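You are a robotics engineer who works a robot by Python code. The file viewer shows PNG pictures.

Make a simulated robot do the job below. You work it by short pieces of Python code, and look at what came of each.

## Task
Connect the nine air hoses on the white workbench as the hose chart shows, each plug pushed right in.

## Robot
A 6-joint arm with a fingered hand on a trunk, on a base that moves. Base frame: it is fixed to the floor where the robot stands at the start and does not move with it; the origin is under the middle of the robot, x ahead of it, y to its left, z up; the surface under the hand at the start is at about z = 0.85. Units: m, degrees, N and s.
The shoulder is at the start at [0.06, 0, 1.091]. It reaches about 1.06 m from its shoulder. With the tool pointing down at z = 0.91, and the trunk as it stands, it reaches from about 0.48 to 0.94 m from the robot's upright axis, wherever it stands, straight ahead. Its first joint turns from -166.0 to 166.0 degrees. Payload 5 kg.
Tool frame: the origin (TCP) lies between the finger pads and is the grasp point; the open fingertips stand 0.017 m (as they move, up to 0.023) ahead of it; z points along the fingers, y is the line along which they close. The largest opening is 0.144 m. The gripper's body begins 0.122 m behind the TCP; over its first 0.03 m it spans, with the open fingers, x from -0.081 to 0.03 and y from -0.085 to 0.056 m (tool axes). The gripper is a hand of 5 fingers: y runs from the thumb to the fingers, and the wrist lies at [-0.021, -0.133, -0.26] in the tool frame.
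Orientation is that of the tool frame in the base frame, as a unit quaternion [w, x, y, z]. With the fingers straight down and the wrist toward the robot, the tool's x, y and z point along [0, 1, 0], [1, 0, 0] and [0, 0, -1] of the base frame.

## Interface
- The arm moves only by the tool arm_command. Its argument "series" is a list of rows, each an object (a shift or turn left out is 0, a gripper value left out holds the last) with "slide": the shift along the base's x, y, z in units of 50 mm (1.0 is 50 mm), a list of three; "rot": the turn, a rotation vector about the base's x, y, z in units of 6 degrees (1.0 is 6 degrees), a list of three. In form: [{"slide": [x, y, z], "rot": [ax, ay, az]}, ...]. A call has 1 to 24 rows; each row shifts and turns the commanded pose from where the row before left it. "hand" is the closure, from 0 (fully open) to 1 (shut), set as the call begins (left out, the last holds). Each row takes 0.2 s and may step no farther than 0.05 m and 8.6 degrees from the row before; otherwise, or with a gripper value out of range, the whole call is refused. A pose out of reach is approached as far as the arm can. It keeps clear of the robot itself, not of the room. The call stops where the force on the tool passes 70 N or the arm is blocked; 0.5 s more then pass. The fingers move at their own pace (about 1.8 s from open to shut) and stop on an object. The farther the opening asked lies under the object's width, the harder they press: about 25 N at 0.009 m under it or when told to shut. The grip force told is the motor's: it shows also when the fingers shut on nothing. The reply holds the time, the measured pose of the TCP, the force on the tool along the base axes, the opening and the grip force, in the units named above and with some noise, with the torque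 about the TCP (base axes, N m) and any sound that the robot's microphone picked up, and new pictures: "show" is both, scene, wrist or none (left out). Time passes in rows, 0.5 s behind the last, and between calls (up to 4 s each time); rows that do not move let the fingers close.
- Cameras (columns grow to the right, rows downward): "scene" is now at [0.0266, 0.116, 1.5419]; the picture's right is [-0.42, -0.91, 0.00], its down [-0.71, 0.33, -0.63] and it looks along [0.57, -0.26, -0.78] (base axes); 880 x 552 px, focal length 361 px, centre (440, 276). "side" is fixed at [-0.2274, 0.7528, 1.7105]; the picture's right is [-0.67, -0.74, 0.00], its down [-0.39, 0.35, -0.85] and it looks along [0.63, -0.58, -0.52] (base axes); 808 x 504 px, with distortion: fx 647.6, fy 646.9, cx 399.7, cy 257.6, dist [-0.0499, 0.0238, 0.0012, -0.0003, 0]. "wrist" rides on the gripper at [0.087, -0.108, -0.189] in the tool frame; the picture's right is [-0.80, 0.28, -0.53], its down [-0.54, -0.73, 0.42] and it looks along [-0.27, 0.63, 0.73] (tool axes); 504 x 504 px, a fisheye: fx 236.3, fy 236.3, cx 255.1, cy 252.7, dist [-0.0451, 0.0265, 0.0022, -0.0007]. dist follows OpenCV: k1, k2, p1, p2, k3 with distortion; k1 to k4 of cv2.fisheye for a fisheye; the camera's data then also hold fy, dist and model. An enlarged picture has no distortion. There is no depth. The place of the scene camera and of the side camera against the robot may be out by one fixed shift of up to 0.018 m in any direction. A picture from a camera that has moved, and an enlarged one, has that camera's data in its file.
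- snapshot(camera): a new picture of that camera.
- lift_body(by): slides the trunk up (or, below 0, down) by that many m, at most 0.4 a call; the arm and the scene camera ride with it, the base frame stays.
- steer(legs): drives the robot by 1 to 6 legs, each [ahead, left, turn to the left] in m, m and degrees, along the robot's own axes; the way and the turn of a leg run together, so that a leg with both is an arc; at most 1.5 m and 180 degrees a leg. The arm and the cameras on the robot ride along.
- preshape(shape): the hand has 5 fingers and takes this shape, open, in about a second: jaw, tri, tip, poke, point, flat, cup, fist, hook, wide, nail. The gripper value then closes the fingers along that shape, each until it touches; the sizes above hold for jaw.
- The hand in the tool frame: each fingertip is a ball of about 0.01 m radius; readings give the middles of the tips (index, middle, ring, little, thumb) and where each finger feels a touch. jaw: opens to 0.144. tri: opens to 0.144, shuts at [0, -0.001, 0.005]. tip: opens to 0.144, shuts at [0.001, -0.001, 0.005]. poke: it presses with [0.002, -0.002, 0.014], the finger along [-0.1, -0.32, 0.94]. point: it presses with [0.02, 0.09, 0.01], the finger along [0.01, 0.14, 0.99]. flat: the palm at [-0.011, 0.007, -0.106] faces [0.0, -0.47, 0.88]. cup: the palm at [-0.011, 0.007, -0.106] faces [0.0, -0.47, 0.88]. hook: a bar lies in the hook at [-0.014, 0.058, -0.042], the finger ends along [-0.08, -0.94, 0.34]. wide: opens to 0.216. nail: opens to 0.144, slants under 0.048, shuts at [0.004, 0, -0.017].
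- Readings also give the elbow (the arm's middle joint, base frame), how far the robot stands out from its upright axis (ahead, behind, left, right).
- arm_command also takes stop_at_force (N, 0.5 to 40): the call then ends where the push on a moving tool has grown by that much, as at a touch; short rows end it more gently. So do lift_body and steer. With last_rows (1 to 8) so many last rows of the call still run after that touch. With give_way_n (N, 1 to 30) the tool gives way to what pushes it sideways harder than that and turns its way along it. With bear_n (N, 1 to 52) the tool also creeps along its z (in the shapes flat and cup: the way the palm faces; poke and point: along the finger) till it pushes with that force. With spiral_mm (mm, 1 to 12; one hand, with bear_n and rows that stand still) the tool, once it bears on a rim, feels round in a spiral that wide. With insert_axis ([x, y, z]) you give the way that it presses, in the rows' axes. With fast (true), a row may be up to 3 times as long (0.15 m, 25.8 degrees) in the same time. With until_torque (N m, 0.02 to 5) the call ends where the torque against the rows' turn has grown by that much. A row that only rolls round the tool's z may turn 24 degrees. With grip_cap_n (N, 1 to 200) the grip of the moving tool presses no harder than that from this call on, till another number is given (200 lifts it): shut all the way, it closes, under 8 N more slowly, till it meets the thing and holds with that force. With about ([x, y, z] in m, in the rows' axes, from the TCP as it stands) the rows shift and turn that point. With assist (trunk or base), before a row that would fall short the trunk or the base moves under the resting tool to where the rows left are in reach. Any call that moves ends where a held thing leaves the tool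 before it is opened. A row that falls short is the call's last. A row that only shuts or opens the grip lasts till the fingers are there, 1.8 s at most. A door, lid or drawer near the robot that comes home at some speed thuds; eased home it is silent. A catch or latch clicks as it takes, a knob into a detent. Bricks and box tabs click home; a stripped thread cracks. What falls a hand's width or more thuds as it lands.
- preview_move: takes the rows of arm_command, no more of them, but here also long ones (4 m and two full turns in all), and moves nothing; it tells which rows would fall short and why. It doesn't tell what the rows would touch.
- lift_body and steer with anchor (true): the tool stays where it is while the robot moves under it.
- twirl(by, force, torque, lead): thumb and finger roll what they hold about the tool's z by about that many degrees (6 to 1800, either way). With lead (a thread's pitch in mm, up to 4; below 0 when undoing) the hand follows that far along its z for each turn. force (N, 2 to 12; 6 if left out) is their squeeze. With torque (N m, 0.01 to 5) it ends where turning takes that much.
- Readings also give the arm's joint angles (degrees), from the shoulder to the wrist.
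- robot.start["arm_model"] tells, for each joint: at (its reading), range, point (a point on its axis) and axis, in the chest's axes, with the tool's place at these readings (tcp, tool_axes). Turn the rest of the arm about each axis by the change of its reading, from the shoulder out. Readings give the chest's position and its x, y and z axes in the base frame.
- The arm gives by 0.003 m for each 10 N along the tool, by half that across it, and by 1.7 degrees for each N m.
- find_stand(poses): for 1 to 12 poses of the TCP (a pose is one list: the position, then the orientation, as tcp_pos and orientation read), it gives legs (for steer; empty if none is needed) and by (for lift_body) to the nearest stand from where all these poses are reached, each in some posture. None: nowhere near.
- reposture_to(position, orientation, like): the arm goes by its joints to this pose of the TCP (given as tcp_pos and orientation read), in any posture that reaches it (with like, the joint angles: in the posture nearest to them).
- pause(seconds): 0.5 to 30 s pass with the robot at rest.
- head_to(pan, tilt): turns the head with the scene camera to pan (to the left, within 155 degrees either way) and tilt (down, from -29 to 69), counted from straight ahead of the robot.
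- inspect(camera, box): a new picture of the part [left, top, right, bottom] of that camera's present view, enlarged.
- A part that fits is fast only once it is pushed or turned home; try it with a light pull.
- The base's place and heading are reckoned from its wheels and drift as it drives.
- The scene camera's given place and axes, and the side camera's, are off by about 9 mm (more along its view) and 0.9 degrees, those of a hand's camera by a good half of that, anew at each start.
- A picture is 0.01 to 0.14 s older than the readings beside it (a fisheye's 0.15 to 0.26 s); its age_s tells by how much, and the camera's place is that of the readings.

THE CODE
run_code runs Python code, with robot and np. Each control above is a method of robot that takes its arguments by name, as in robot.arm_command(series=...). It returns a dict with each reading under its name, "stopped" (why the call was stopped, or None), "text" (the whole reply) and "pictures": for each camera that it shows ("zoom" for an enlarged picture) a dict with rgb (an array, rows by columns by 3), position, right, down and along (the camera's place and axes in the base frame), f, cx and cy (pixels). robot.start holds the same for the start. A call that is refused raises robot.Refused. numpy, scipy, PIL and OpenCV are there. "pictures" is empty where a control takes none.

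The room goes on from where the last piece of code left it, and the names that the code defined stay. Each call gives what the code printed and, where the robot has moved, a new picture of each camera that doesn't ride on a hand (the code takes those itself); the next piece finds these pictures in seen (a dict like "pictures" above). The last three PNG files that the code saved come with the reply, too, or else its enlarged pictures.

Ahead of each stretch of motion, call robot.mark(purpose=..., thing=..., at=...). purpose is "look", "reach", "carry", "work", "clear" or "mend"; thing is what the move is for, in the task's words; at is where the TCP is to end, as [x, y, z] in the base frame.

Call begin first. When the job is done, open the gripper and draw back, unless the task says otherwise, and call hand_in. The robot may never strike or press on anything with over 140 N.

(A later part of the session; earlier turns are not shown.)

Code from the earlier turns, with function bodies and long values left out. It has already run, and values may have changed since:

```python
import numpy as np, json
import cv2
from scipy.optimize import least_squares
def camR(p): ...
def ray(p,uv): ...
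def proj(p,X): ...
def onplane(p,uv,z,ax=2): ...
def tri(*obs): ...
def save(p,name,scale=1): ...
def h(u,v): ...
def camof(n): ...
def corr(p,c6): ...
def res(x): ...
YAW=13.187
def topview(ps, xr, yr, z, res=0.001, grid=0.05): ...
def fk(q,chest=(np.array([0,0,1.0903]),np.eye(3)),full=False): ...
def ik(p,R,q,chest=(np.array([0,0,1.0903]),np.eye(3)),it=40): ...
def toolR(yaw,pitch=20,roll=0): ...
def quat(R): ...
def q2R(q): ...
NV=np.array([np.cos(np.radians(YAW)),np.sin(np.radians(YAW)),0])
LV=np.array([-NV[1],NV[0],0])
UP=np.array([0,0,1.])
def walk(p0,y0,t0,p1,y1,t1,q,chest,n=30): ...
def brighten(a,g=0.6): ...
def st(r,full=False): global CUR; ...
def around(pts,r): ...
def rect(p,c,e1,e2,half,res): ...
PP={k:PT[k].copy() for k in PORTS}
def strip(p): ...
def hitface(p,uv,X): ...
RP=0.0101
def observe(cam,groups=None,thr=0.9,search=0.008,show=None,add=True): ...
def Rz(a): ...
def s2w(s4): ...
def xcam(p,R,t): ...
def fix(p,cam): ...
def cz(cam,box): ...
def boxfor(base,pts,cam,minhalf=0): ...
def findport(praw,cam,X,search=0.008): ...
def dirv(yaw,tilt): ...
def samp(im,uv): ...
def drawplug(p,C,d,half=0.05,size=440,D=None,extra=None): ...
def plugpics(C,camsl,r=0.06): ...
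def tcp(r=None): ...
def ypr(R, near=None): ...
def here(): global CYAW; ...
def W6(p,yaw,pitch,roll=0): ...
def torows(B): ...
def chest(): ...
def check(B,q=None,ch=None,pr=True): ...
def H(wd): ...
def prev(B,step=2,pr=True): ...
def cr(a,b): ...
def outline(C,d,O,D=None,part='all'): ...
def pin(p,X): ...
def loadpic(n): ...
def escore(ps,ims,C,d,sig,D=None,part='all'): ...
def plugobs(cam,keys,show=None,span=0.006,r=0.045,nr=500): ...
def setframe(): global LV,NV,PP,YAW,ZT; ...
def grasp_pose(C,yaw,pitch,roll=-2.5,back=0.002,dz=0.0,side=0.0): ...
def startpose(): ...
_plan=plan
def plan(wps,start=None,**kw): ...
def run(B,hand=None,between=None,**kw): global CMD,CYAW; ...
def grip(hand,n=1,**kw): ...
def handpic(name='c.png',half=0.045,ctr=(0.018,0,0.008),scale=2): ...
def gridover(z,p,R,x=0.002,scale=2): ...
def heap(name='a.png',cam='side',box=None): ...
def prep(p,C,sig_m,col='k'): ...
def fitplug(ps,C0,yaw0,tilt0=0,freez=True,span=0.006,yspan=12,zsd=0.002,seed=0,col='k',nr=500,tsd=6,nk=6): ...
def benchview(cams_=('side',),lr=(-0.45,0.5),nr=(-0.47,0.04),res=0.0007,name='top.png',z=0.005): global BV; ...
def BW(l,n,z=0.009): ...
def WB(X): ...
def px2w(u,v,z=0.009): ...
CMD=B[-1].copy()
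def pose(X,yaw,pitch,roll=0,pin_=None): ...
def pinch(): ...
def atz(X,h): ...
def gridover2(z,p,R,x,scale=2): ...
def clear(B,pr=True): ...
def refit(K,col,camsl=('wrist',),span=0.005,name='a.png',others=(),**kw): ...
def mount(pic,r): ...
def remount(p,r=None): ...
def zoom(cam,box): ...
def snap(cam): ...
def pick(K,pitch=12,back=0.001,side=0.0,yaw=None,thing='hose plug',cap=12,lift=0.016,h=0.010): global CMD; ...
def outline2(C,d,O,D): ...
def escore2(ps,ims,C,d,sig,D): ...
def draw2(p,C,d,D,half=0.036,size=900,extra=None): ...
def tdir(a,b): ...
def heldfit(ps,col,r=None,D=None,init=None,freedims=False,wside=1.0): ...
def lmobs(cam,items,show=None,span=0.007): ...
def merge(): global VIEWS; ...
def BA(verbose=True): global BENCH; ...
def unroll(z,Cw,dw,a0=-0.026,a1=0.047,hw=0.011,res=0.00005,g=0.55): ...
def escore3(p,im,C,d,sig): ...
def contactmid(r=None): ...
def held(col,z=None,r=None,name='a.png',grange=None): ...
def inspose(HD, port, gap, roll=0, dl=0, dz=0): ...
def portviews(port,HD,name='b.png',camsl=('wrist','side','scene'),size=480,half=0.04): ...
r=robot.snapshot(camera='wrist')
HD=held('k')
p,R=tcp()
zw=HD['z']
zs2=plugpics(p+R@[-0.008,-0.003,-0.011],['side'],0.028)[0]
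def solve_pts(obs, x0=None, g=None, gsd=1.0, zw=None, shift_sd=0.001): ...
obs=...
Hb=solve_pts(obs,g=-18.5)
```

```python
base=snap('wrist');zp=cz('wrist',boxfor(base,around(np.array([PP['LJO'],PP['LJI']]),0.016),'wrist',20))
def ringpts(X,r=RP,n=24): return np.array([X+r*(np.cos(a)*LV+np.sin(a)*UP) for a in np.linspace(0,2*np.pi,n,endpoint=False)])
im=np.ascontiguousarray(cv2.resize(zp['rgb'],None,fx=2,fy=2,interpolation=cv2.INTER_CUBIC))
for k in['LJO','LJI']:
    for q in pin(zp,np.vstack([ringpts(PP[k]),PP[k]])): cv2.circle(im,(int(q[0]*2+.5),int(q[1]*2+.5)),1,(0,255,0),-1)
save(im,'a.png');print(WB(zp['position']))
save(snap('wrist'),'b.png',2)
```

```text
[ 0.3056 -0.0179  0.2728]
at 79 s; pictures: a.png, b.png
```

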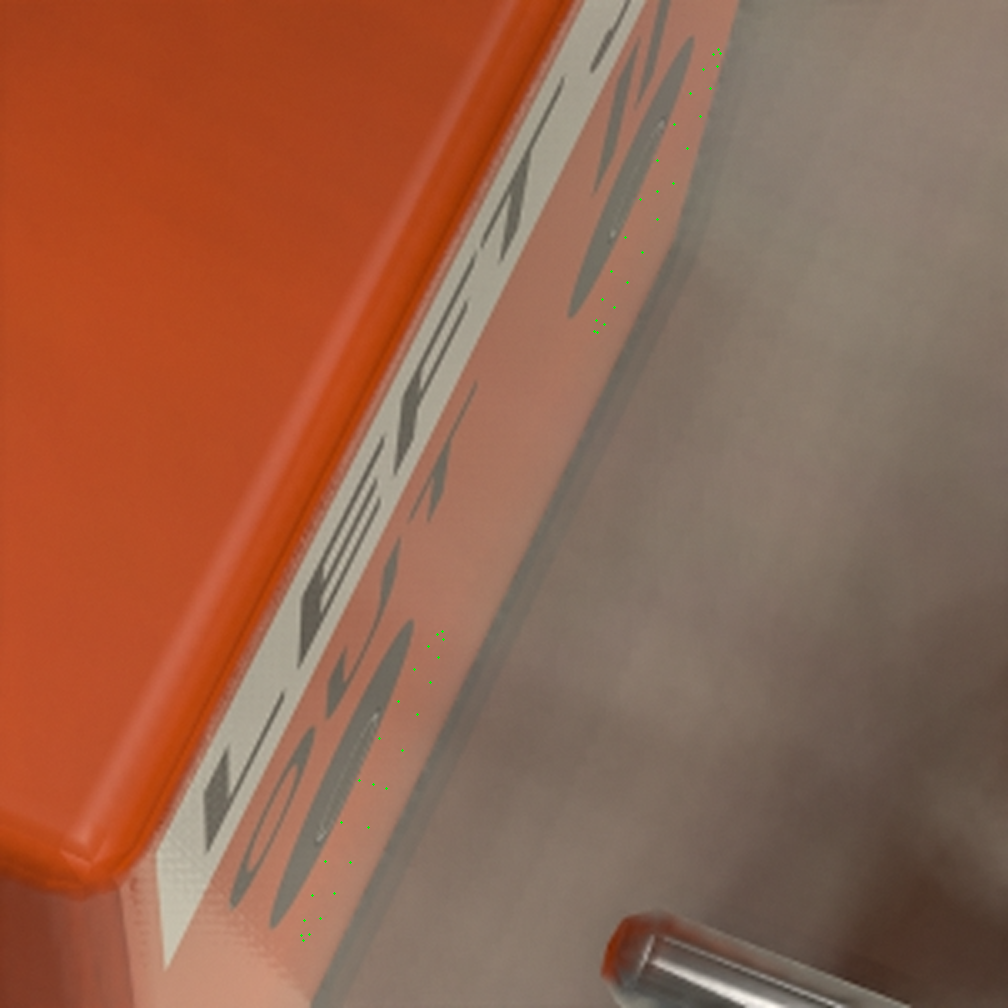

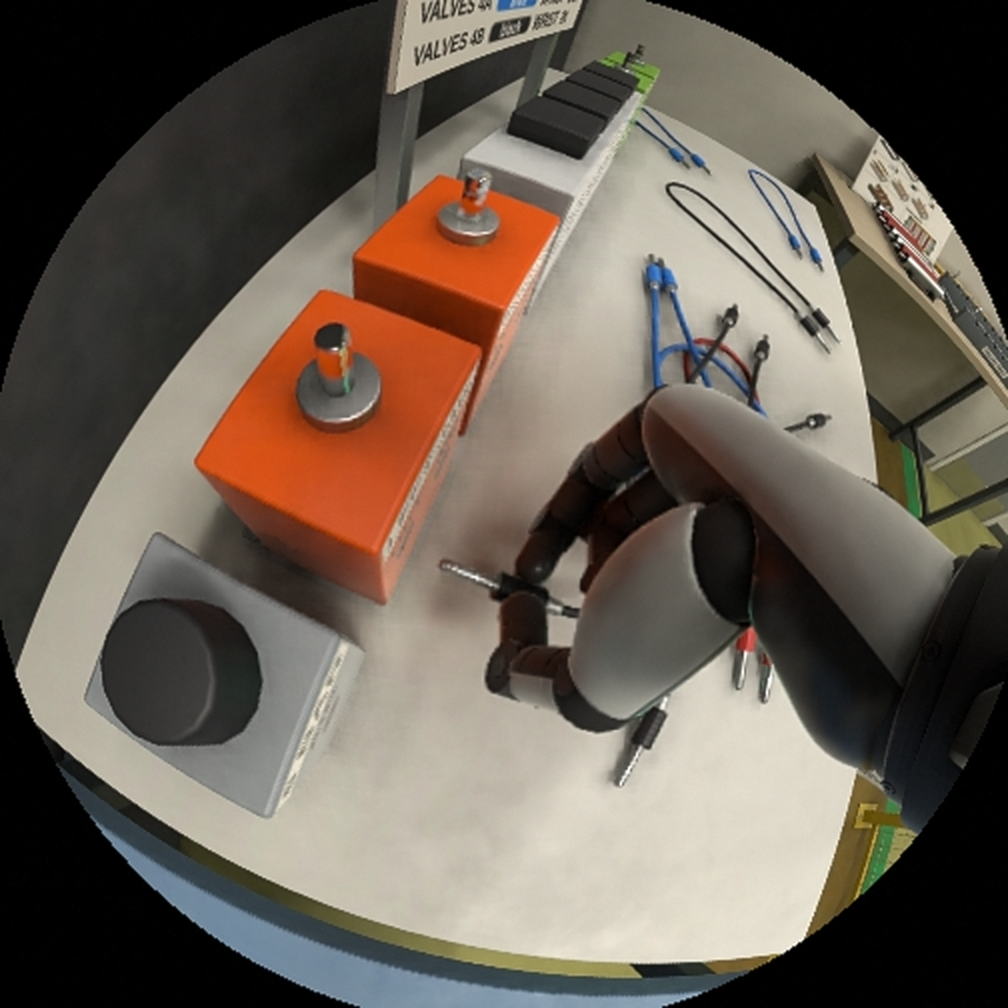

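```python
def solve_rel(obs,pobs,g=None,gsd=1.0,M=None,msd=0.001,dsd=0.0015,pr=True):
    # obs: (cam,pic,a,uv,sd_px); pobs: (wrist pic,port,uv,sd_px); unknown: plug in tool (5), true hand offset (3), hand turn (3)
    p,R=tcp()
    def f(x):
        C=x[:3];d=tdir(x[3],x[4]);dl=x[5:8];Rd=cv2.Rodrigues(x[8:11])[0];r=[]
        for cam,z,a,uv,sd in obs:
            X=R@(C+a*d);X=p+X if cam=='wrist' else p+dl+Rd@X
            r+=list((pin(z,X[None])[0]-uv)/sd)
        for z,k,uv,sd in pobs: r+=list((pin(z,(p+Rd.T@(PP[k]-p-dl))[None])[0]-uv)/sd)
        r+=list(dl/dsd)+list(x[8:11]/0.002)
        if g is not None:
            zw=[o[1] for o in obs if o[0]=='wrist'][0];v=p+R@(C+0.0128*d)-zw['position'];v/=np.linalg.norm(v);r.append((np.degrees(np.arcsin((R@d)@v))-g)/gsd)
        if M is not None: e=C-M;e=e-d*(e@d);r+=list(e/msd)
        return np.array(r)
    s=least_squares(f,np.r_[0.004,-0.002,-0.012,-3,8,np.zeros(6)],x_scale=[.001]*3+[1,1]+[.001]*6);x=s.x;d=tdir(x[3],x[4])
    cov=np.linalg.inv(s.jac.T@s.jac)
    def tipw(x): return p+x[5:8]+cv2.Rodrigues(x[8:11])[0]@R@(x[:3]+0.0422*tdir(x[3],x[4]))
    J=np.array([(tipw(x+e*1e-5)-tipw(x))/1e-5 for e in np.eye(11)]).T;Mx=np.array([NV,LV,UP])@J;sd=np.sqrt(np.diag(Mx@cov@Mx.T))
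    if pr: print('C',x[:3].round(4),'yaw %.1f pitch %.1f'%(x[3],x[4]),'hand offset n,l,z',(np.array([NV,LV,UP])@x[5:8]*1000).round(1),'tip sd',(sd*1000).round(1),'res',s.fun.round(1))
    return dict(C=x[:3],d=d,tip=x[:3]+d*0.0422,yaw=x[3],pitch=x[4],dl=x[5:8],tipw=tipw(x))
obs=[('wrist',zw,0.0422,h(14,350),1.2),('wrist',zw,0.0128,h(457,518),1),('wrist',zw,-0.0225,h(962,716),1.5),('side',zs2,-0.0225,h(913,570),2),('side',zs2,-0.0128,h(838,526),2)]
pobs=[(zp,'LJO',h(342,773.5),1.5),(zp,'LJI',h(631,177),1.5)]
for g in[None,-18.5]:
    Hc=solve_rel(obs,pobs,g=g);e=Hc['tipw']-PP['LJO'];print('tip n,l,z',(np.array([NV,LV,UP])@e*1000).round(1))
```

```text
C [ 0.0034 -0.0011 -0.0078] yaw -4.7 pitch 12.2 hand offset n,l,z [-1.7 -0.5 -2. ] tip sd [0.2 0.5 1.7] res [ 1.  -0.3 -0.7  0.9 -0.9 -0.2 -0.2 -2.   1.8  0.3  0.5 -0.   0.2 -0.7 -1.  -0.6 -1.4  0.1 -0.4 -0.7]
tip n,l,z [-19.    1.8  -7.2]
C [ 0.0042 -0.0022 -0.0096] yaw -6.8 pitch 8.4 hand offset n,l,z [-1.7 -0.9 -3.2] tip sd [0.2 0.3 0.9] res [ 1.1 -0.2  0.7  1.4 -2.6 -0.9 -0.6 -1.8  1.1 -0.5 -0.   0.4  0.3 -1.3 -0.9 -0.9 -2.1 -0.1 -0.5 -0.5  2.6]
tip n,l,z [-19.    2.7  -3. ]
at 79 s; pictures: none, as the robot has not moved
```

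```python
Hc=solve_rel(obs,pobs,g=-17.3,gsd=0.7);e=Hc['tipw']-PP['LJO'];print('tip n,l,z',(np.array([NV,LV,UP])@e*1000).round(1))
def aim(Hc,port,gap,roll=None,minpitch=9,dl=0,dz=0):
    m=here();roll=m[5] if roll is None else roll
    G=inspose(Hc,port,gap,roll,dl,dz)
    if G[4]<minpitch: G[4]=minpitch
    R=toolR(*G[3:]);G[:3]=PP[port]-gap*NV+dl*LV+dz*UP-R@Hc['tip']-Hc.get('dl',0)
    return G
G=aim(Hc,'LJO',0.004);print(G,here());clear([G]);clear([aim(Hc,'LJO',-0.0294)])
def mv(G,v=0.006,w=2,**kw):
    global CMD
    m=here();G=G.copy();G[3]=m[3]+(G[3]-m[3]+180)%360-180
    return run(_plan([G],start=m,v=v,w=w,nmin=2,ease=False),**kw)
robot.mark(purpose='carry',thing='black hose plug to LEFT JAW OUT',at=G[:3].tolist())
r=mv(G)
def grab(port,col):
    p,R=tcp();base=snap('wrist');M=contactmid()
    zw=cz('wrist',boxfor(base,around(p+R@(M+[0.014,0,0.003]),0.043),'wrist',20))
    zs=plugpics(p+R@[0.005,-0.003,-0.011],['side'],0.028)[0]
    return zw,zs
zw,zs2=grab('LJO','k')
def mark2(z,pts,g=0.6,s=2):
    im=np.ascontiguousarray(cv2.resize(brighten(z['rgb'],g),None,fx=s,fy=s,interpolation=cv2.INTER_CUBIC))
    for q in pin(z,pts): cv2.circle(im,(int((q[0]*s+(s-1)/2)*16),int((q[1]*s+(s-1)/2)*16)),24,(0,255,0),-1,cv2.LINE_AA,4)
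    return im
p,R=tcp();ax=np.array([p+R@(Hc['C']+a*Hc['d']) for a in(0.0422,0.0128,-0.0128,-0.0225)])
save(mark2(zw,np.vstack([ax,PP['LJO']-Hc['dl']])),'a.png');save(mark2(zs2,np.vstack([ax+Hc['dl'],PP['LJO']])),'b.png')
```

```text
C [ 0.0042 -0.0022 -0.0096] yaw -6.8 pitch 8.3 hand offset n,l,z [-1.7 -1.  -3.2] tip sd [0.2 0.3 0.8] res [ 1.1 -0.2  0.7  1.4 -2.7 -1.  -0.6 -1.8  1.1 -0.5 -0.1  0.4  0.3 -1.3 -0.9 -0.9 -2.2 -0.1 -0.5 -0.5  1.9]
tip n,l,z [-19.    2.7  -3. ]
[ 0.6224  0.294   0.8998  6.1243  9.     15.1221] [ 0.6094  0.2903  0.8924 11.9256 14.8841 15.2321]
  clearance to boxes [('thIP', 31), ('thenar', 32), ('thMCP', 33)] to bench [('ixDIP', 50), ('ixTip', 51)]
  clearance to boxes [('thIP', -2), ('thMCP', 0), ('thTip', 0)] to bench [('ixDIP', 50), ('ixTip', 51)]
t 80.4 p [0.6212, 0.2943, 0.899] F [0.6, -0.9, -1.4] T [0.01, -0.01, 0.05] w 0.0067 g 7.0 q [-35.4, 26.8, 0.0, 77.1, -53.2, 97.7, 98.2] stop None {'touch': [[-0.0009, 0.0062, -0.0082], None, None, None, [0.0078, -0.0089, -0.0089]]}
  >> ['touch: [[-0.0009, 0.0062, -0.0082], -, -, -, [0.0078, -0.0089, -0.0089]]']
  err mm [-1.2  0.3 -0.8] deg [-0.06  0.13 -0.26]
at 81 s; pictures: scene, side, a.png, b.png
```

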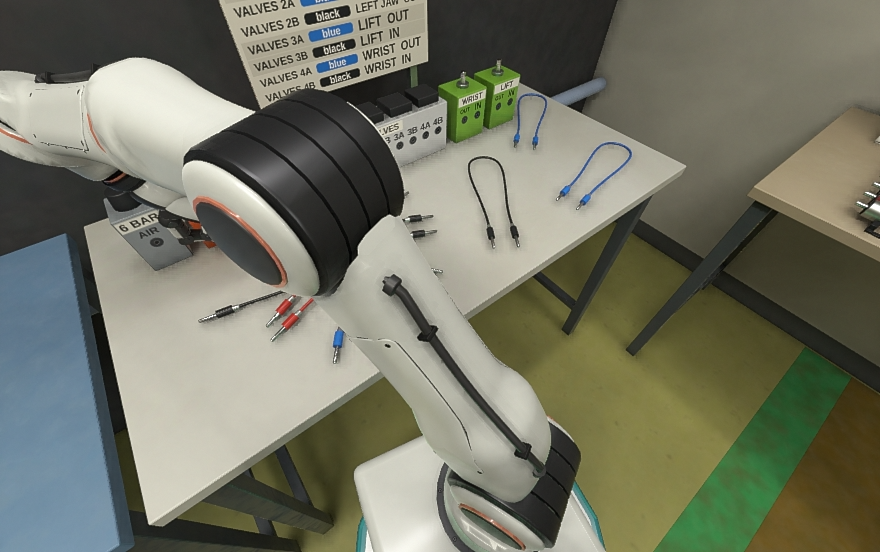

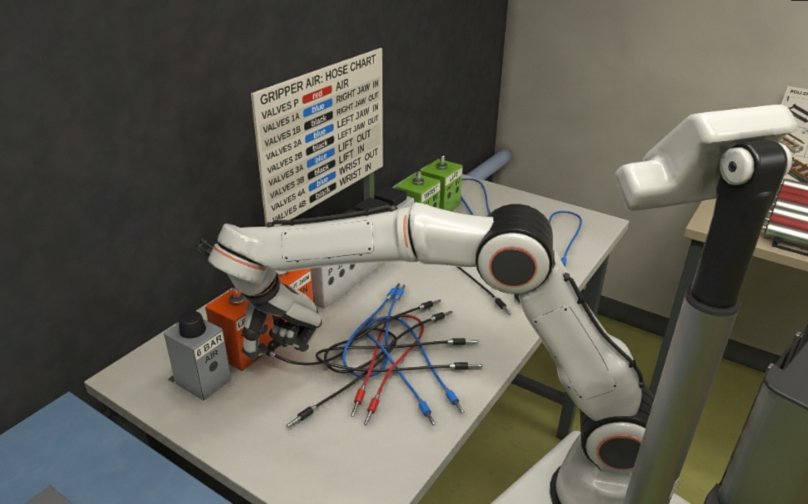

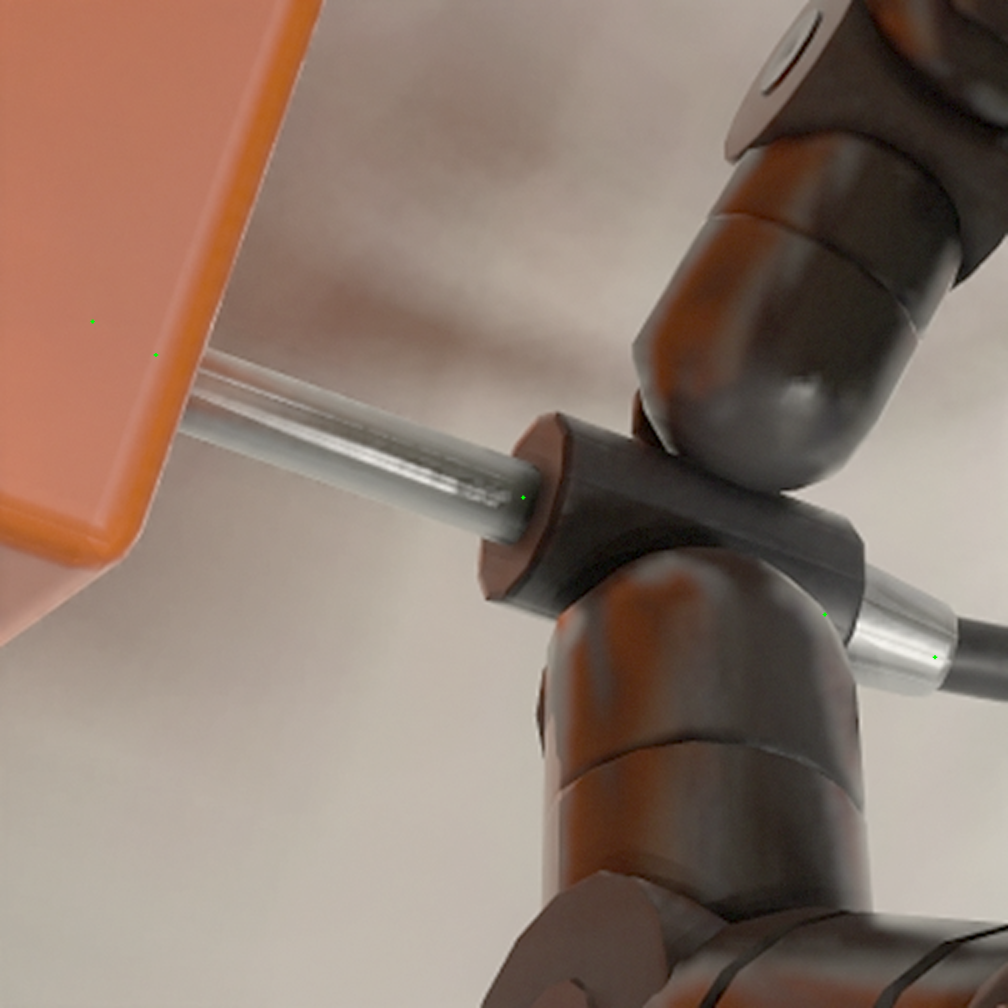

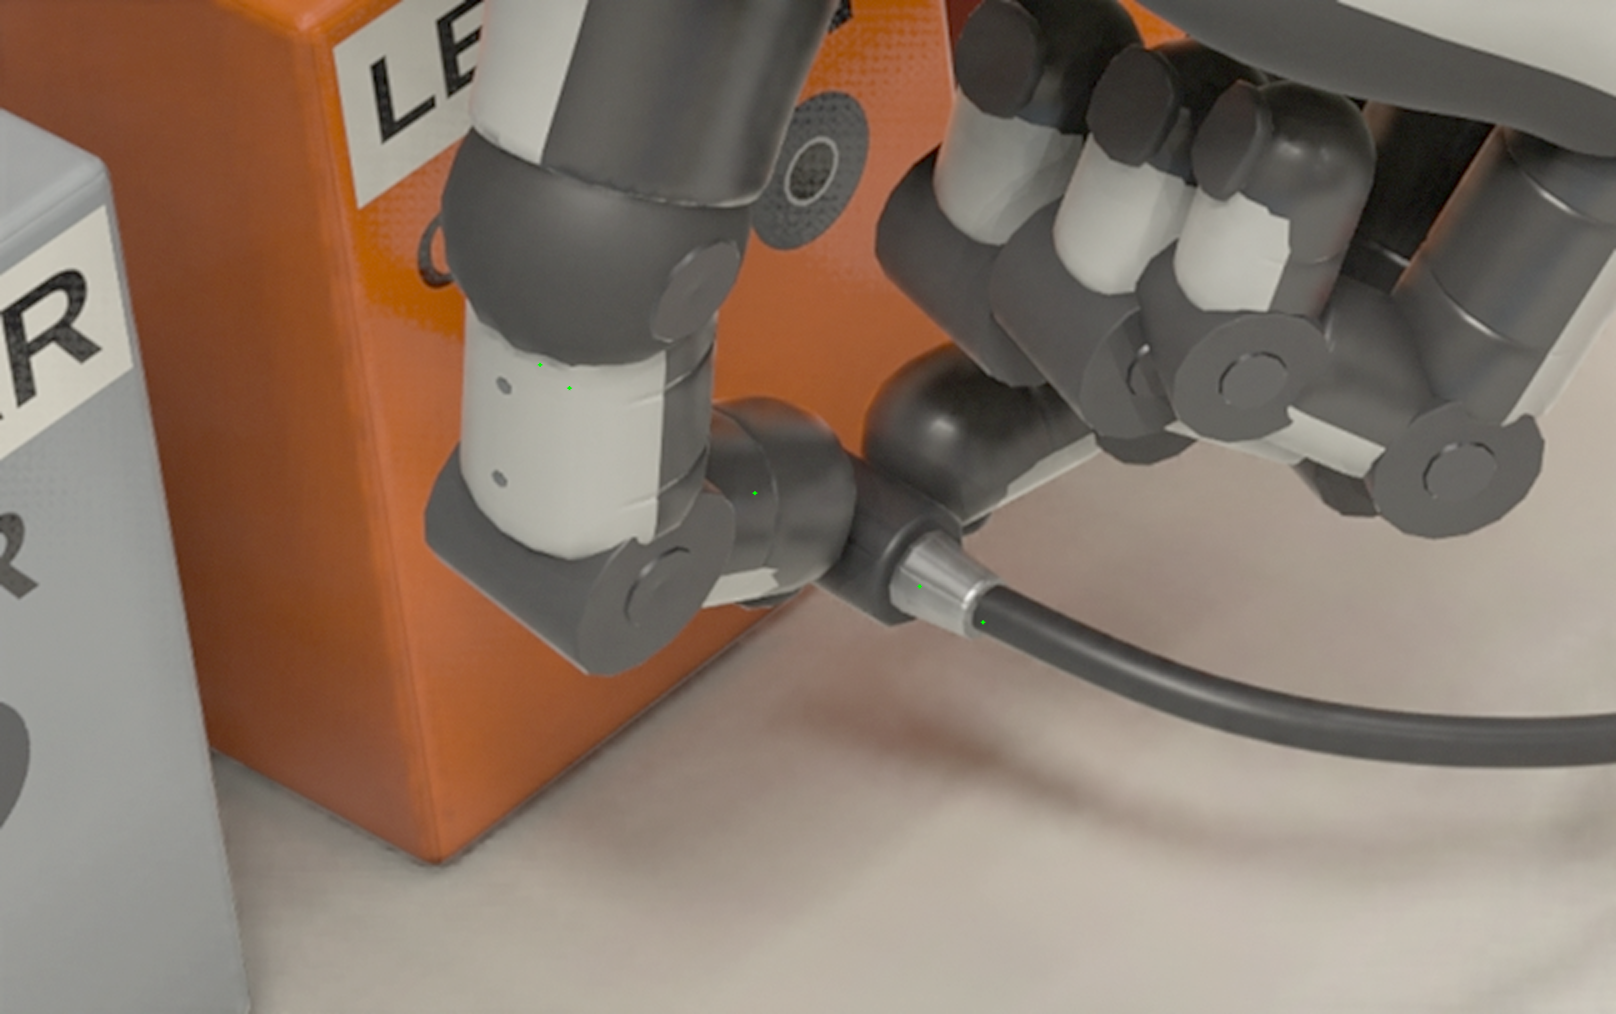

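```python
def solve_rel(obs,pobs,g=None,gsd=1.0,M=None,msd=0.001,dsd=0.0015,d0=np.zeros(3),pr=True,lines=()):
    p,R=tcp()
    def f(x):
        C=x[:3];d=tdir(x[3],x[4]);dl=x[5:8];Rd=cv2.Rodrigues(x[8:11])[0];r=[]
        def w(cam,a): X=R@(C+a*d);return p+X if cam=='wrist' else p+dl+Rd@X
        for cam,z,a,uv,sd in obs: r+=list((pin(z,w(cam,a)[None])[0]-uv)/sd)
        for cam,z,uv,sd in lines:
            A,Bq=pin(z,np.array([w(cam,0),w(cam,0.04)]));t=(Bq-A)/np.linalg.norm(Bq-A);q=np.array(uv)-A;r.append((t[0]*q[1]-t[1]*q[0])/sd)
        for z,k,uv,sd in pobs: r+=list((pin(z,(p+Rd.T@(PP[k]-p-dl))[None])[0]-uv)/sd)
        r+=list((dl-d0)/dsd)+list(x[8:11]/0.002)
        if g is not None:
            zw=[o[1] for o in obs if o[0]=='wrist'][0];v=p+R@(C+0.0128*d)-zw['position'];v/=np.linalg.norm(v);r.append((np.degrees(np.arcsin((R@d)@v))-g)/gsd)
        if M is not None: e=C-M;e=e-d*(e@d);r+=list(e/msd)
        return np.array(r)
    s=least_squares(f,np.r_[0.004,-0.002,-0.012,-3,8,np.zeros(6)],x_scale=[.001]*3+[1,1]+[.001]*6);x=s.x;d=tdir(x[3],x[4])
    cov=np.linalg.inv(s.jac.T@s.jac)
    def tipw(x): return p+x[5:8]+cv2.Rodrigues(x[8:11])[0]@R@(x[:3]+0.0422*tdir(x[3],x[4]))
    J=np.array([(tipw(x+e*1e-5)-tipw(x))/1e-5 for e in np.eye(11)]).T;Mx=np.array([NV,LV,UP])@J;sd=np.sqrt(np.diag(Mx@cov@Mx.T))
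    if pr: print('C',x[:3].round(4),'yaw %.1f pitch %.1f'%(x[3],x[4]),'hand offset n,l,z',(np.array([NV,LV,UP])@x[5:8]*1000).round(1),'tip sd',(sd*1000).round(1),'res',s.fun.round(1))
    return dict(C=x[:3],d=d,tip=x[:3]+d*0.0422,yaw=x[3],pitch=x[4],dl=x[5:8],tipw=tipw(x))
def rel(Hc,port):
    p,R=tcp();dw=R@Hc['d'];e=np.array([NV,LV,UP])@(Hc['tipw']-PP[port])*1000;print('  tip n,l,z',e.round(1),'axis yaw %.1f tilt %.1f'%(np.degrees(np.arcsin(dw@LV)),np.degrees(np.arcsin(dw[2]))));return e
Hprev=Hc
obs=[('wrist',zw,0.0128,h(521,506.5),1),('wrist',zw,-0.0225,h(941,653),1.5),('side',zs2,-0.0225,h(982,609),2),('side',zs2,-0.0128,h(911,570),2)]
lines=[('wrist',zw,h(192,389),1)]
for g in[None,-17.5]:
    Hc=solve_rel(obs,[],g=g,d0=Hprev['dl'],dsd=0.0008,lines=lines,M=np.array([0.0035,-0.0014,-0.0092]));rel(Hc,'LJO')
p,R=tcp();save(unroll(zw,p+R@Hc['C'],R@Hc['d']),'a.png')
```

```text
C [ 0.0042 -0.0026 -0.0099] yaw -7.8 pitch 9.9 hand offset n,l,z [-1.  -1.1 -2.5] tip sd [0.5 0.6 1.5] res [ 0.  -0.5 -0.1  0.1 -0.6 -0.4  1.   1.   0.2  0.8  0.   0.9 -0.   0.   0.  -0.  -1.1 -0.8]
  tip n,l,z [-4.5  1.8 -0.6] axis yaw 0.6 tilt 1.2
C [ 0.0044 -0.0029 -0.0103] yaw -8.6 pitch 8.5 hand offset n,l,z [-1.1 -1.1 -2.6] tip sd [0.5 0.6 1. ] res [ 0.6 -0.3 -0.9 -0.1 -0.6 -0.3  0.9  0.8  0.2  0.7 -0.   0.8 -0.   0.   0.   0.9 -0.  -1.3 -1.3]
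  tip n,l,z [-4.5  2.1  1. ] axis yaw 1.0 tilt 2.8
at 81 s; pictures: a.png
```

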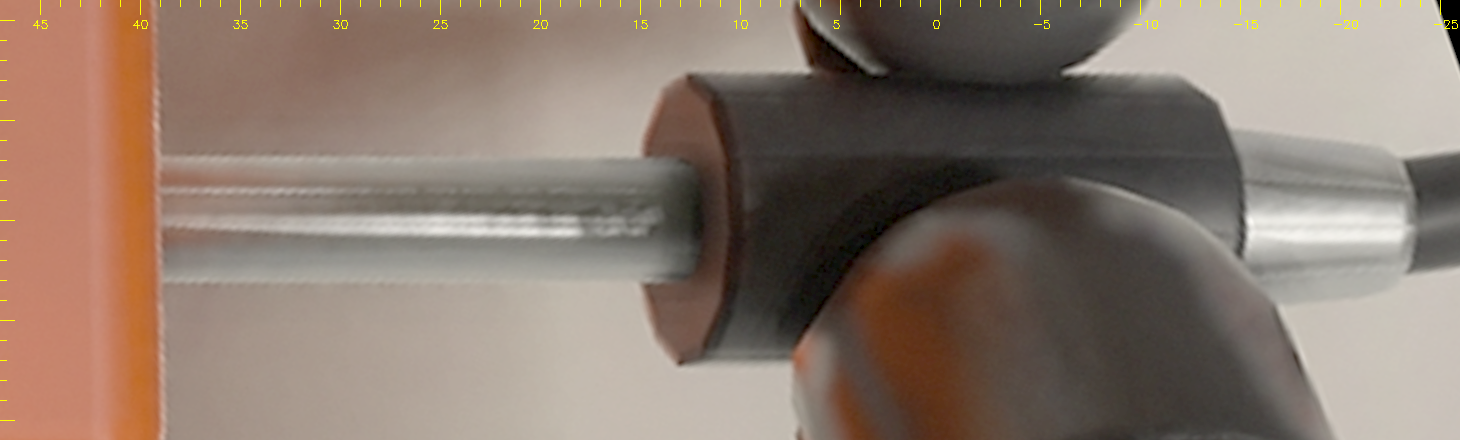

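```python
def slide(ds,v=0.002,**kw):
    # ds: list of (n,l,z) steps in m from the commanded pose
    global CMD
    m=here();P=[m]
    for d in ds:
        d=np.array(d,float);w=d[0]*NV+d[1]*LV+d[2]*UP;n=max(1,int(np.ceil(np.linalg.norm(w)/v-1e-6)));b=P[-1]
        P+=[b+np.r_[w*(i+1)/n,0,0,0] for i in range(n)]
    r=run(np.array(P),**kw);CMD=None
    print('  moved n,l,z',(np.array([NV,LV,UP])@(here()-m)[:3]*1000).round(1),'F n,l,z',(np.array([NV,LV,UP])@r['wrist_force']).round(1));return r
robot.mark(purpose='work',thing='black hose plug into LEFT JAW OUT',at=(here()[:3]+0.033*NV).tolist())
r=slide([(0.002,-0.002,-0.0005),(0.018,0,0)],stop_at_force=3)
zw,zs2=grab('LJO','k');save(brighten(zw['rgb'],0.6),'a.png',2);save(brighten(zs2['rgb'],0.6),'b.png',1.5)
```

```text
t 83.9 p [0.6344, 0.2958, 0.8996] F [-0.4, 0.1, 0.5] T [-0.02, -0.06, 0.08] w 0.0066 g 12.2 q [-34.9, 29.0, 0.0, 74.0, -53.6, 98.4, 97.0] stop stopped in row 10: the force on the tool changed by as much as was asked; the commanded pose now lies on the row's line, as far along as the tool got {'touch': [[-0.0001, 0.0064, -0.0093], None, None, None, [0.0065, -0.0088, -0.009]]}
  >> ['touch: [[-0.0001, 0.0064, -0.0093], -, -, -, [0.0065, -0.0088, -0.009]]']
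  moved n,l,z [13.2 -1.5  0.6] F n,l,z [-0.4  0.2  0.5]
at 84 s; pictures: scene, side, a.png, b.png
```

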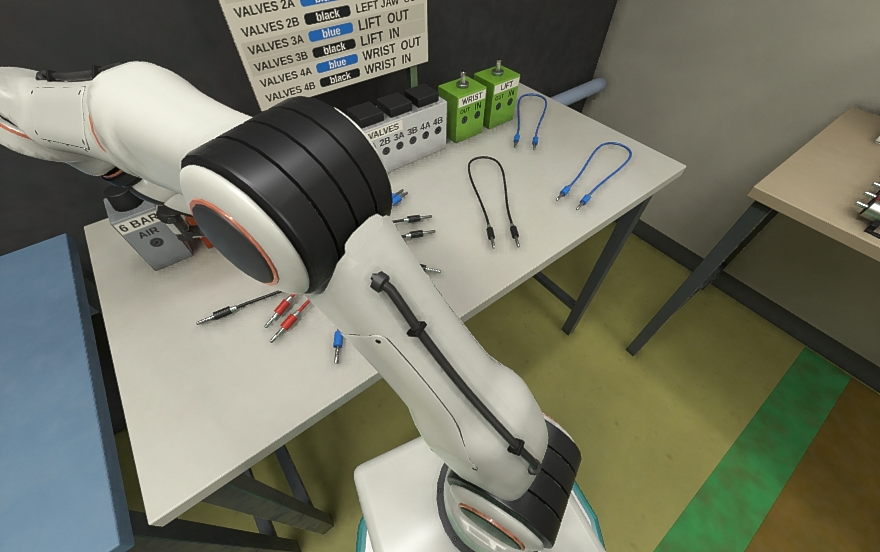

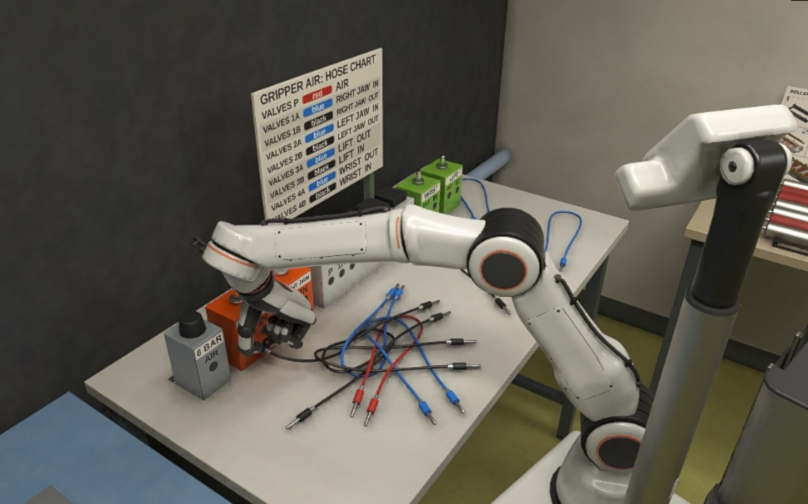

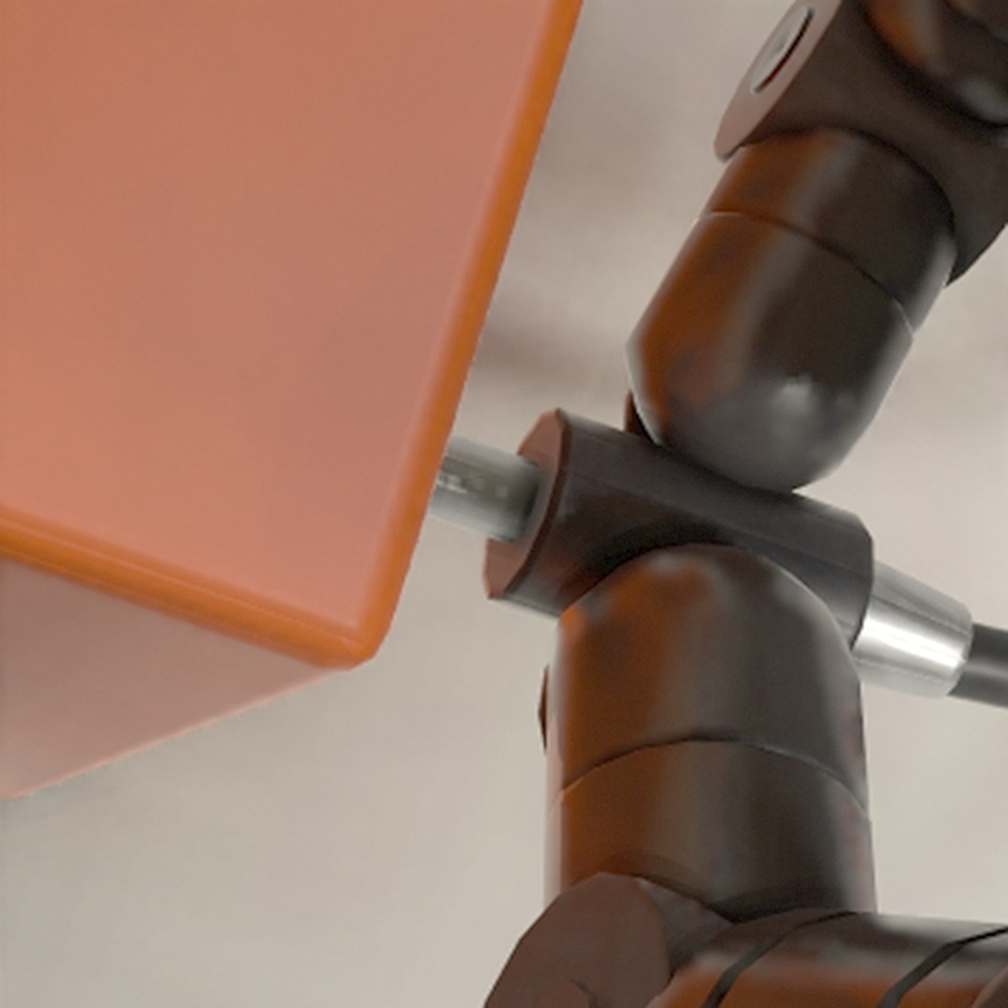

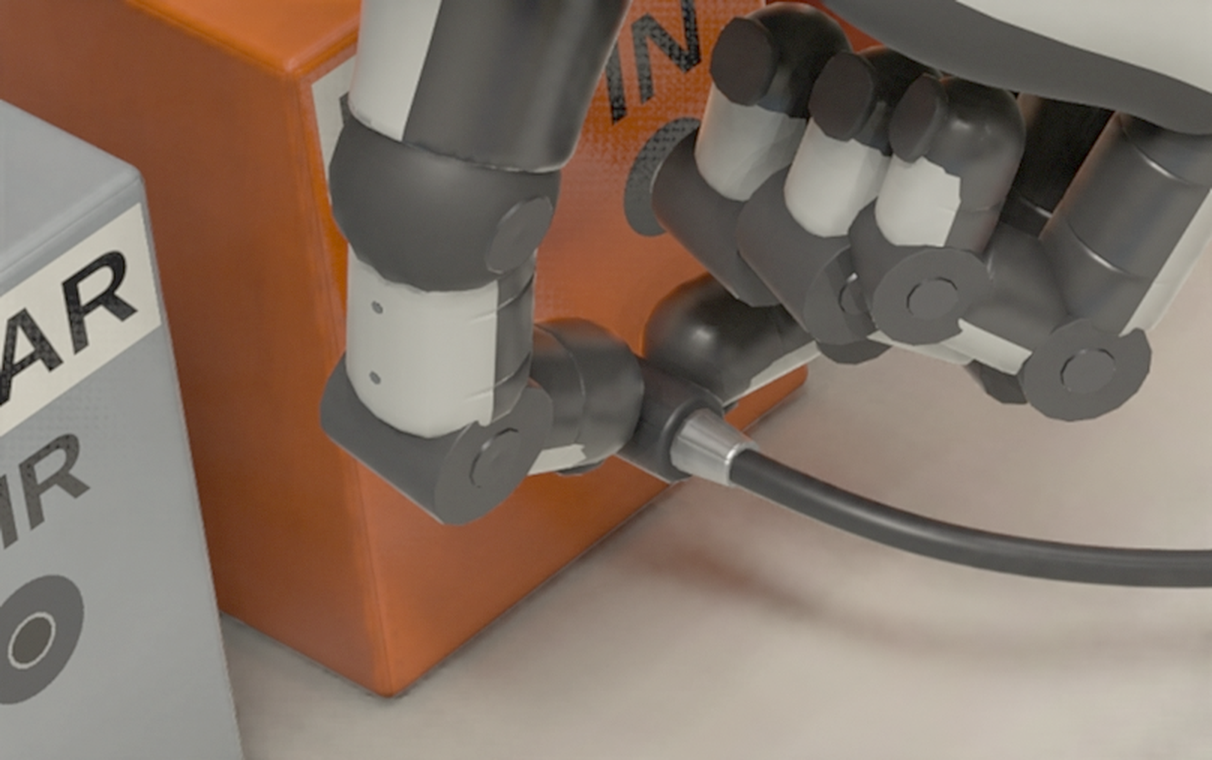

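```python
def pushpath(Ct,dist,dyaw=0,dpitch=0,v=0.002,turn_by=0.012):
    m=here();X0=m[:3]+toolR(*m[3:])@Ct;n=int(np.ceil(dist/v));P=[m]
    for i in range(1,n+1):
        s=dist*i/n;k=min(1,s/turn_by);P.append(pose(X0+s*NV,m[3]+k*dyaw,m[4]+k*dpitch,m[5],pin_=Ct))
    return np.array(P)
def push(Ct,dist,F,dyaw=0,dpitch=0,v=0.002,**kw):
    global CMD
    p,R=tcp();X0=p+R@Ct;r=run(pushpath(Ct,dist,dyaw,dpitch,v),stop_at_force=F,**kw);CMD=None;p,R=tcp()
    print('  moved n,l,z',(np.array([NV,LV,UP])@(p+R@Ct-X0)*1000).round(1),'F n,l,z',(np.array([NV,LV,UP])@r['wrist_force']).round(1));return r
r=push(Hc['C'],0.028,14,dyaw=5,dpitch=3);print(r['text'])
zw,zs2=grab('LJO','k');save(brighten(zw['rgb'],0.6),'a.png',2);save(brighten(zs2['rgb'],0.6),'b.png',1.5)
```

```text
t 87.1 p [0.6597, 0.3028, 0.8988] F [-8.5, 0.0, 1.8] T [0.02, -0.08, 0.01] w 0.0068 g 12.1 q [-34.3, 30.6, 0.0, 72.0, -53.4, 94.2, 95.9] stop None {'touch': [[0.001, 0.0058, -0.0103], None, None, None, [0.0009, -0.0089, -0.0127]]}
  >> ['touch: [[0.001, 0.0058, -0.0103], -, -, -, [0.0009, -0.0089, -0.0127]]']
  err mm [-2.6  0.7 -0.7] deg [-0.73 -0.46 -0.18]
  moved n,l,z [25.8  1.3 -0.7] F n,l,z [-8.3  1.9  1.8]
t: 87.1
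tcp_pos: [0.6597, 0.3028, 0.8988]
orientation: [-0.136, 0.984, 0.078, 0.09]
wrist_force: [-8.5, 0.0, 1.8]
torque: [0.02, -0.08, 0.01]
gripper_width: 0.0068
finger_force: 12.1
shape: nail
fingertips: [[0.0057, 0.0113, -0.0164], [-0.0121, -0.0025, -0.0835], [-0.0355, -0.0064, -0.0921], [-0.0534, -0.0064, -0.1007], [0.0018, -0.016, -0.0181]]
touch: [[0.001, 0.0058, -0.0103], -, -, -, [0.0009, -0.0089, -0.0127]]
joint angles: [-34.3, 30.6, 0.0, 72.0, -53.4, 94.2, 95.9]
elbow: [0.237, 0.1221, 1.2269]
joints allow a turn about the tool's z of: [60.0, -80.0]
trunk travel left (down, up): [-0.352, 0.238]
robot x, y, heading: [0.0009, 0.0022, -0.2]
stands out: [0.706, 0.319, 0.415, 0.319]
chest position: [0.0006, 0.0007, 0.9427]
chest axes: [[1.0, 0.0001, -0.0006], [-0.0001, 1.0, -0.0014], [0.0006, 0.0014, 1.0]]
head pan, tilt: [-24.7, 51.1]
at 87 s; pictures: scene, side, a.png, b.png
```

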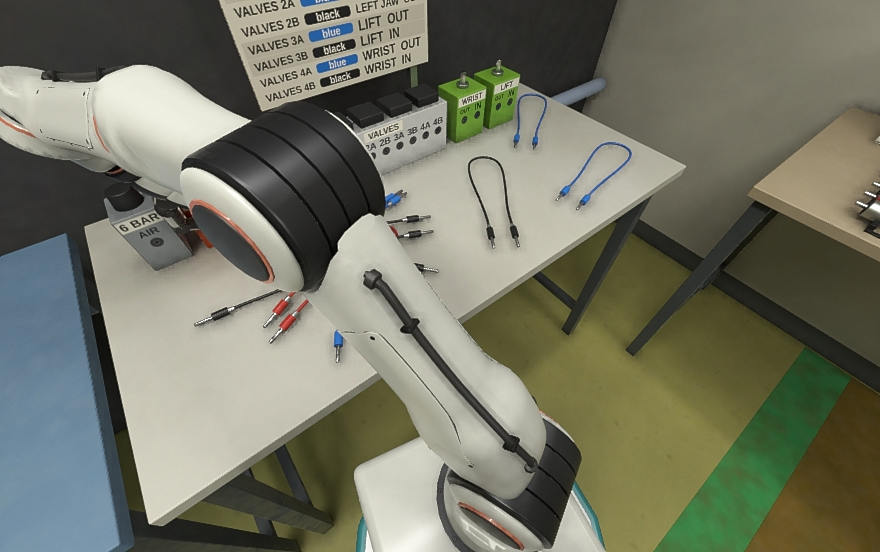

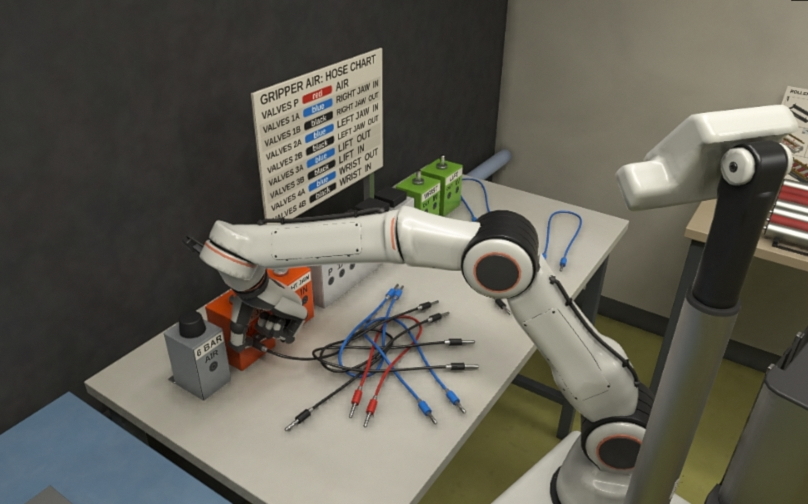

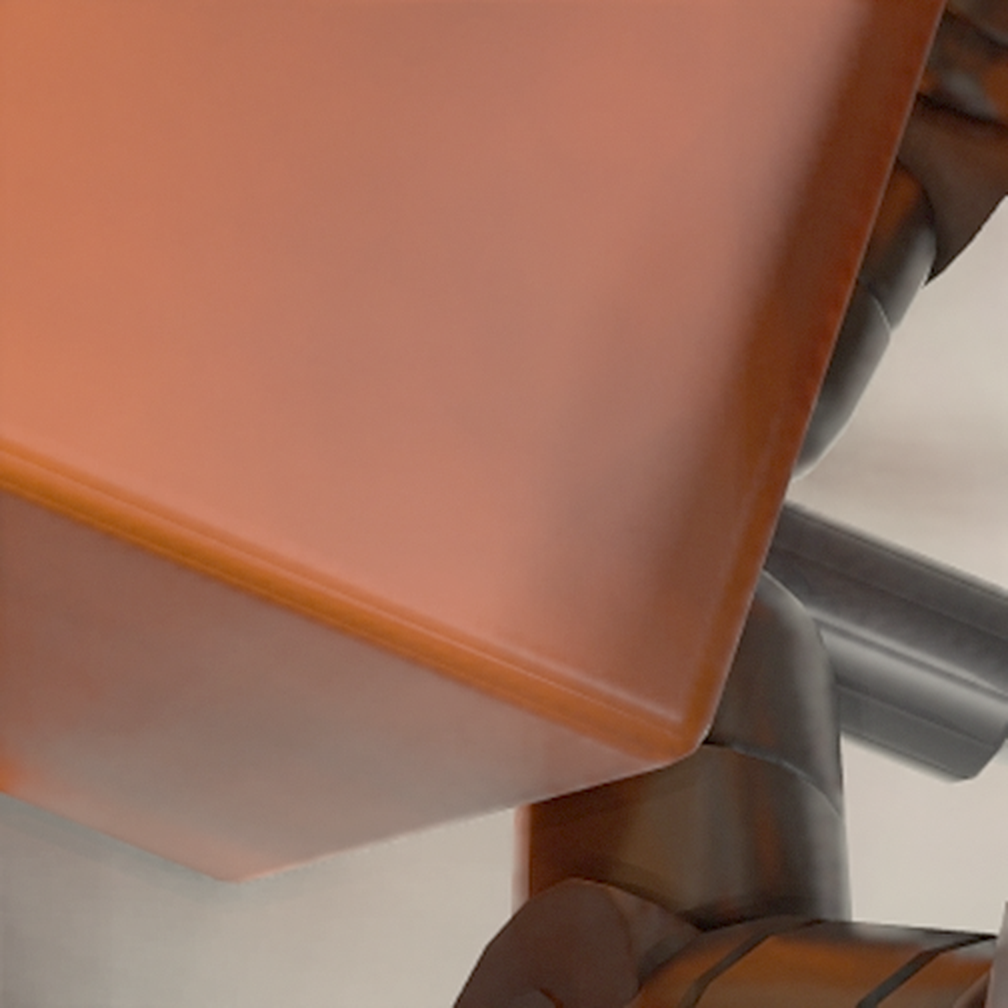

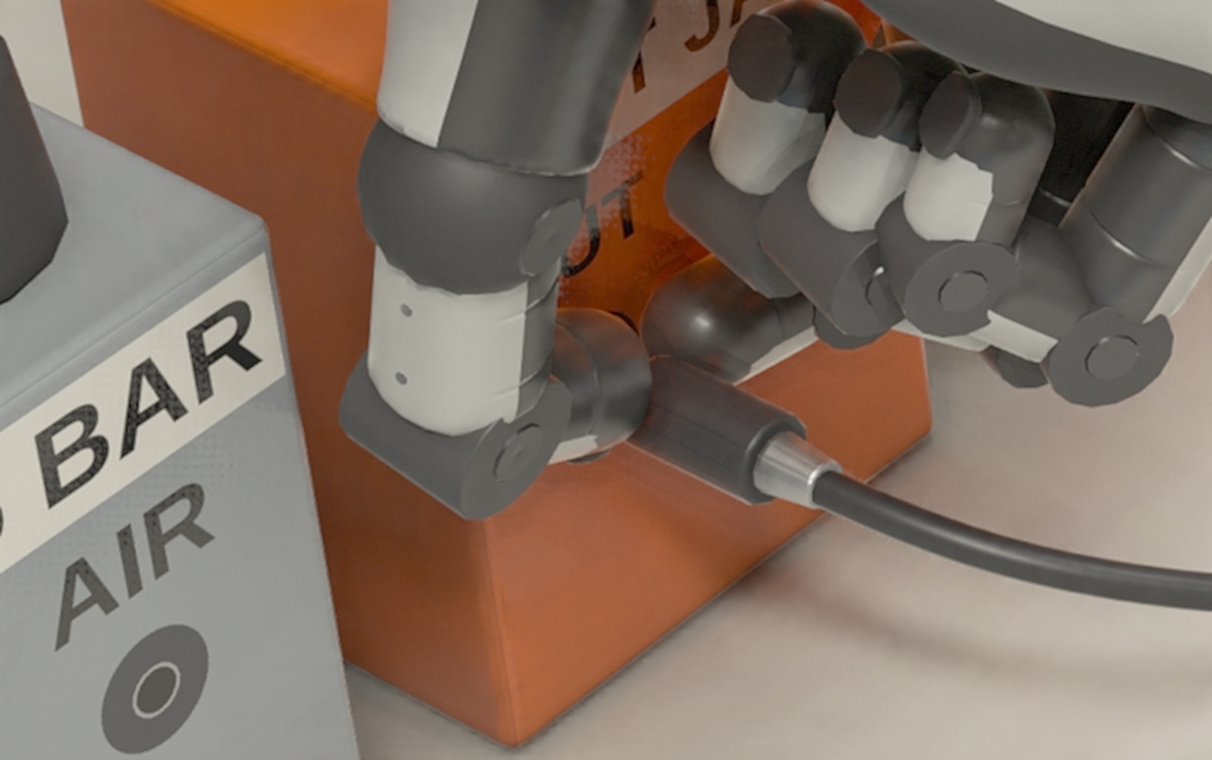

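```python
def seat(port,cam='side',name='a.png',z=None,scale=1):
    X=PP[port]
    if z is None: z=plugpics(X-0.022*NV,[cam],0.022)[0]
    im=unroll(z,X-0.0128*NV,NV,a0=-0.046,a1=0.022,hw=0.014,g=0.6)
    # outline of a plug right home
    Cw=X-0.0128*NV;vv=Cw-z['position'];vv/=np.linalg.norm(vv);ss=cr(NV,vv);ss/=np.linalg.norm(ss);nn=cr(NV,ss)
    pts=np.vstack([ringpts(X-0.0256*NV,0.0070),ringpts(X-0.0353*NV,0.0036,16),ringpts(X,0.0072)])
    for Y in pts:
        u=Y-z['position'];Y=z['position']+u*((Cw-z['position'])@nn)/(u@nn);cv2.circle(im,(int((0.022-(Y-Cw)@NV)/0.00005*16),int(((Y-Cw)@ss+0.014)/0.00005*16)),30,(0,255,0),-1,cv2.LINE_AA,4)
    if name: save(im,name,scale)
    return im
seat('LJO');
```

```text
at 87 s; pictures: a.png
```

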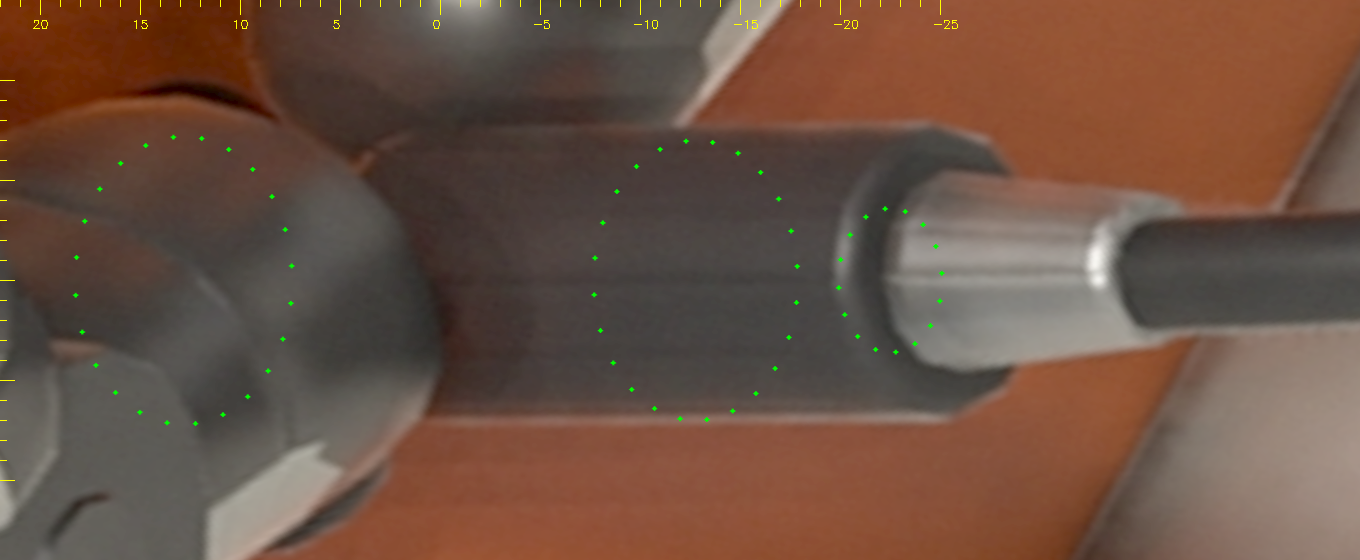

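```python
def bench3(v): return np.array([NV,LV,UP])@v
p,R=tcp();print('pinch n,l,z',(bench3(pinch()-PP['LJO'])*1000).round(1))
dl=Hc['dl']
m=here()
PA=np.array([0.004,-0.002,-0.0168])
Xb=PP['LJO']-dl-0.0475*NV
G=pose(Xb,YAW-1,14,15,pin_=PA);print(G,m,bench3(G[:3]-m[:3]))
robot.mark(purpose='work',thing='black hose plug into LEFT JAW OUT',at=G[:3].tolist())
m1=m.copy();m1[:3]-=0.003*NV
B=_plan([m1,G],start=m,v=0.005,w=1,ease=False);B=np.vstack([B[0],B[0],B[0],B[1:]])
r=run(B,hand=H(0.02),grip_cap_n=200)
zw,zs2=grab('LJO','k');save(brighten(zw['rgb'],0.6),'a.png',2);save(brighten(zs2['rgb'],0.6),'b.png',1.5)
```

```text
pinch n,l,z [-8.9 -0.9  6.6]
[ 0.623   0.2955  0.8941 12.1799 14.     15.    ] [ 0.6597  0.3028  0.8988 10.5921 11.8198 14.6771] [-0.0374  0.0013 -0.0047]
t 91.2 p [0.6245, 0.2969, 0.8931] F [0.6, 0.2, -0.6] T [0.02, -0.01, -0.03] w 0.0217 g 0.1 q [-36.0, 23.0, 0.0, 84.5, -51.8, 86.2, 102.8] stop None {}
  err mm [ 1.5  1.4 -1. ] deg [ 0.43  0.24 -0.03]
at 91 s; pictures: scene, side, a.png, b.png
```

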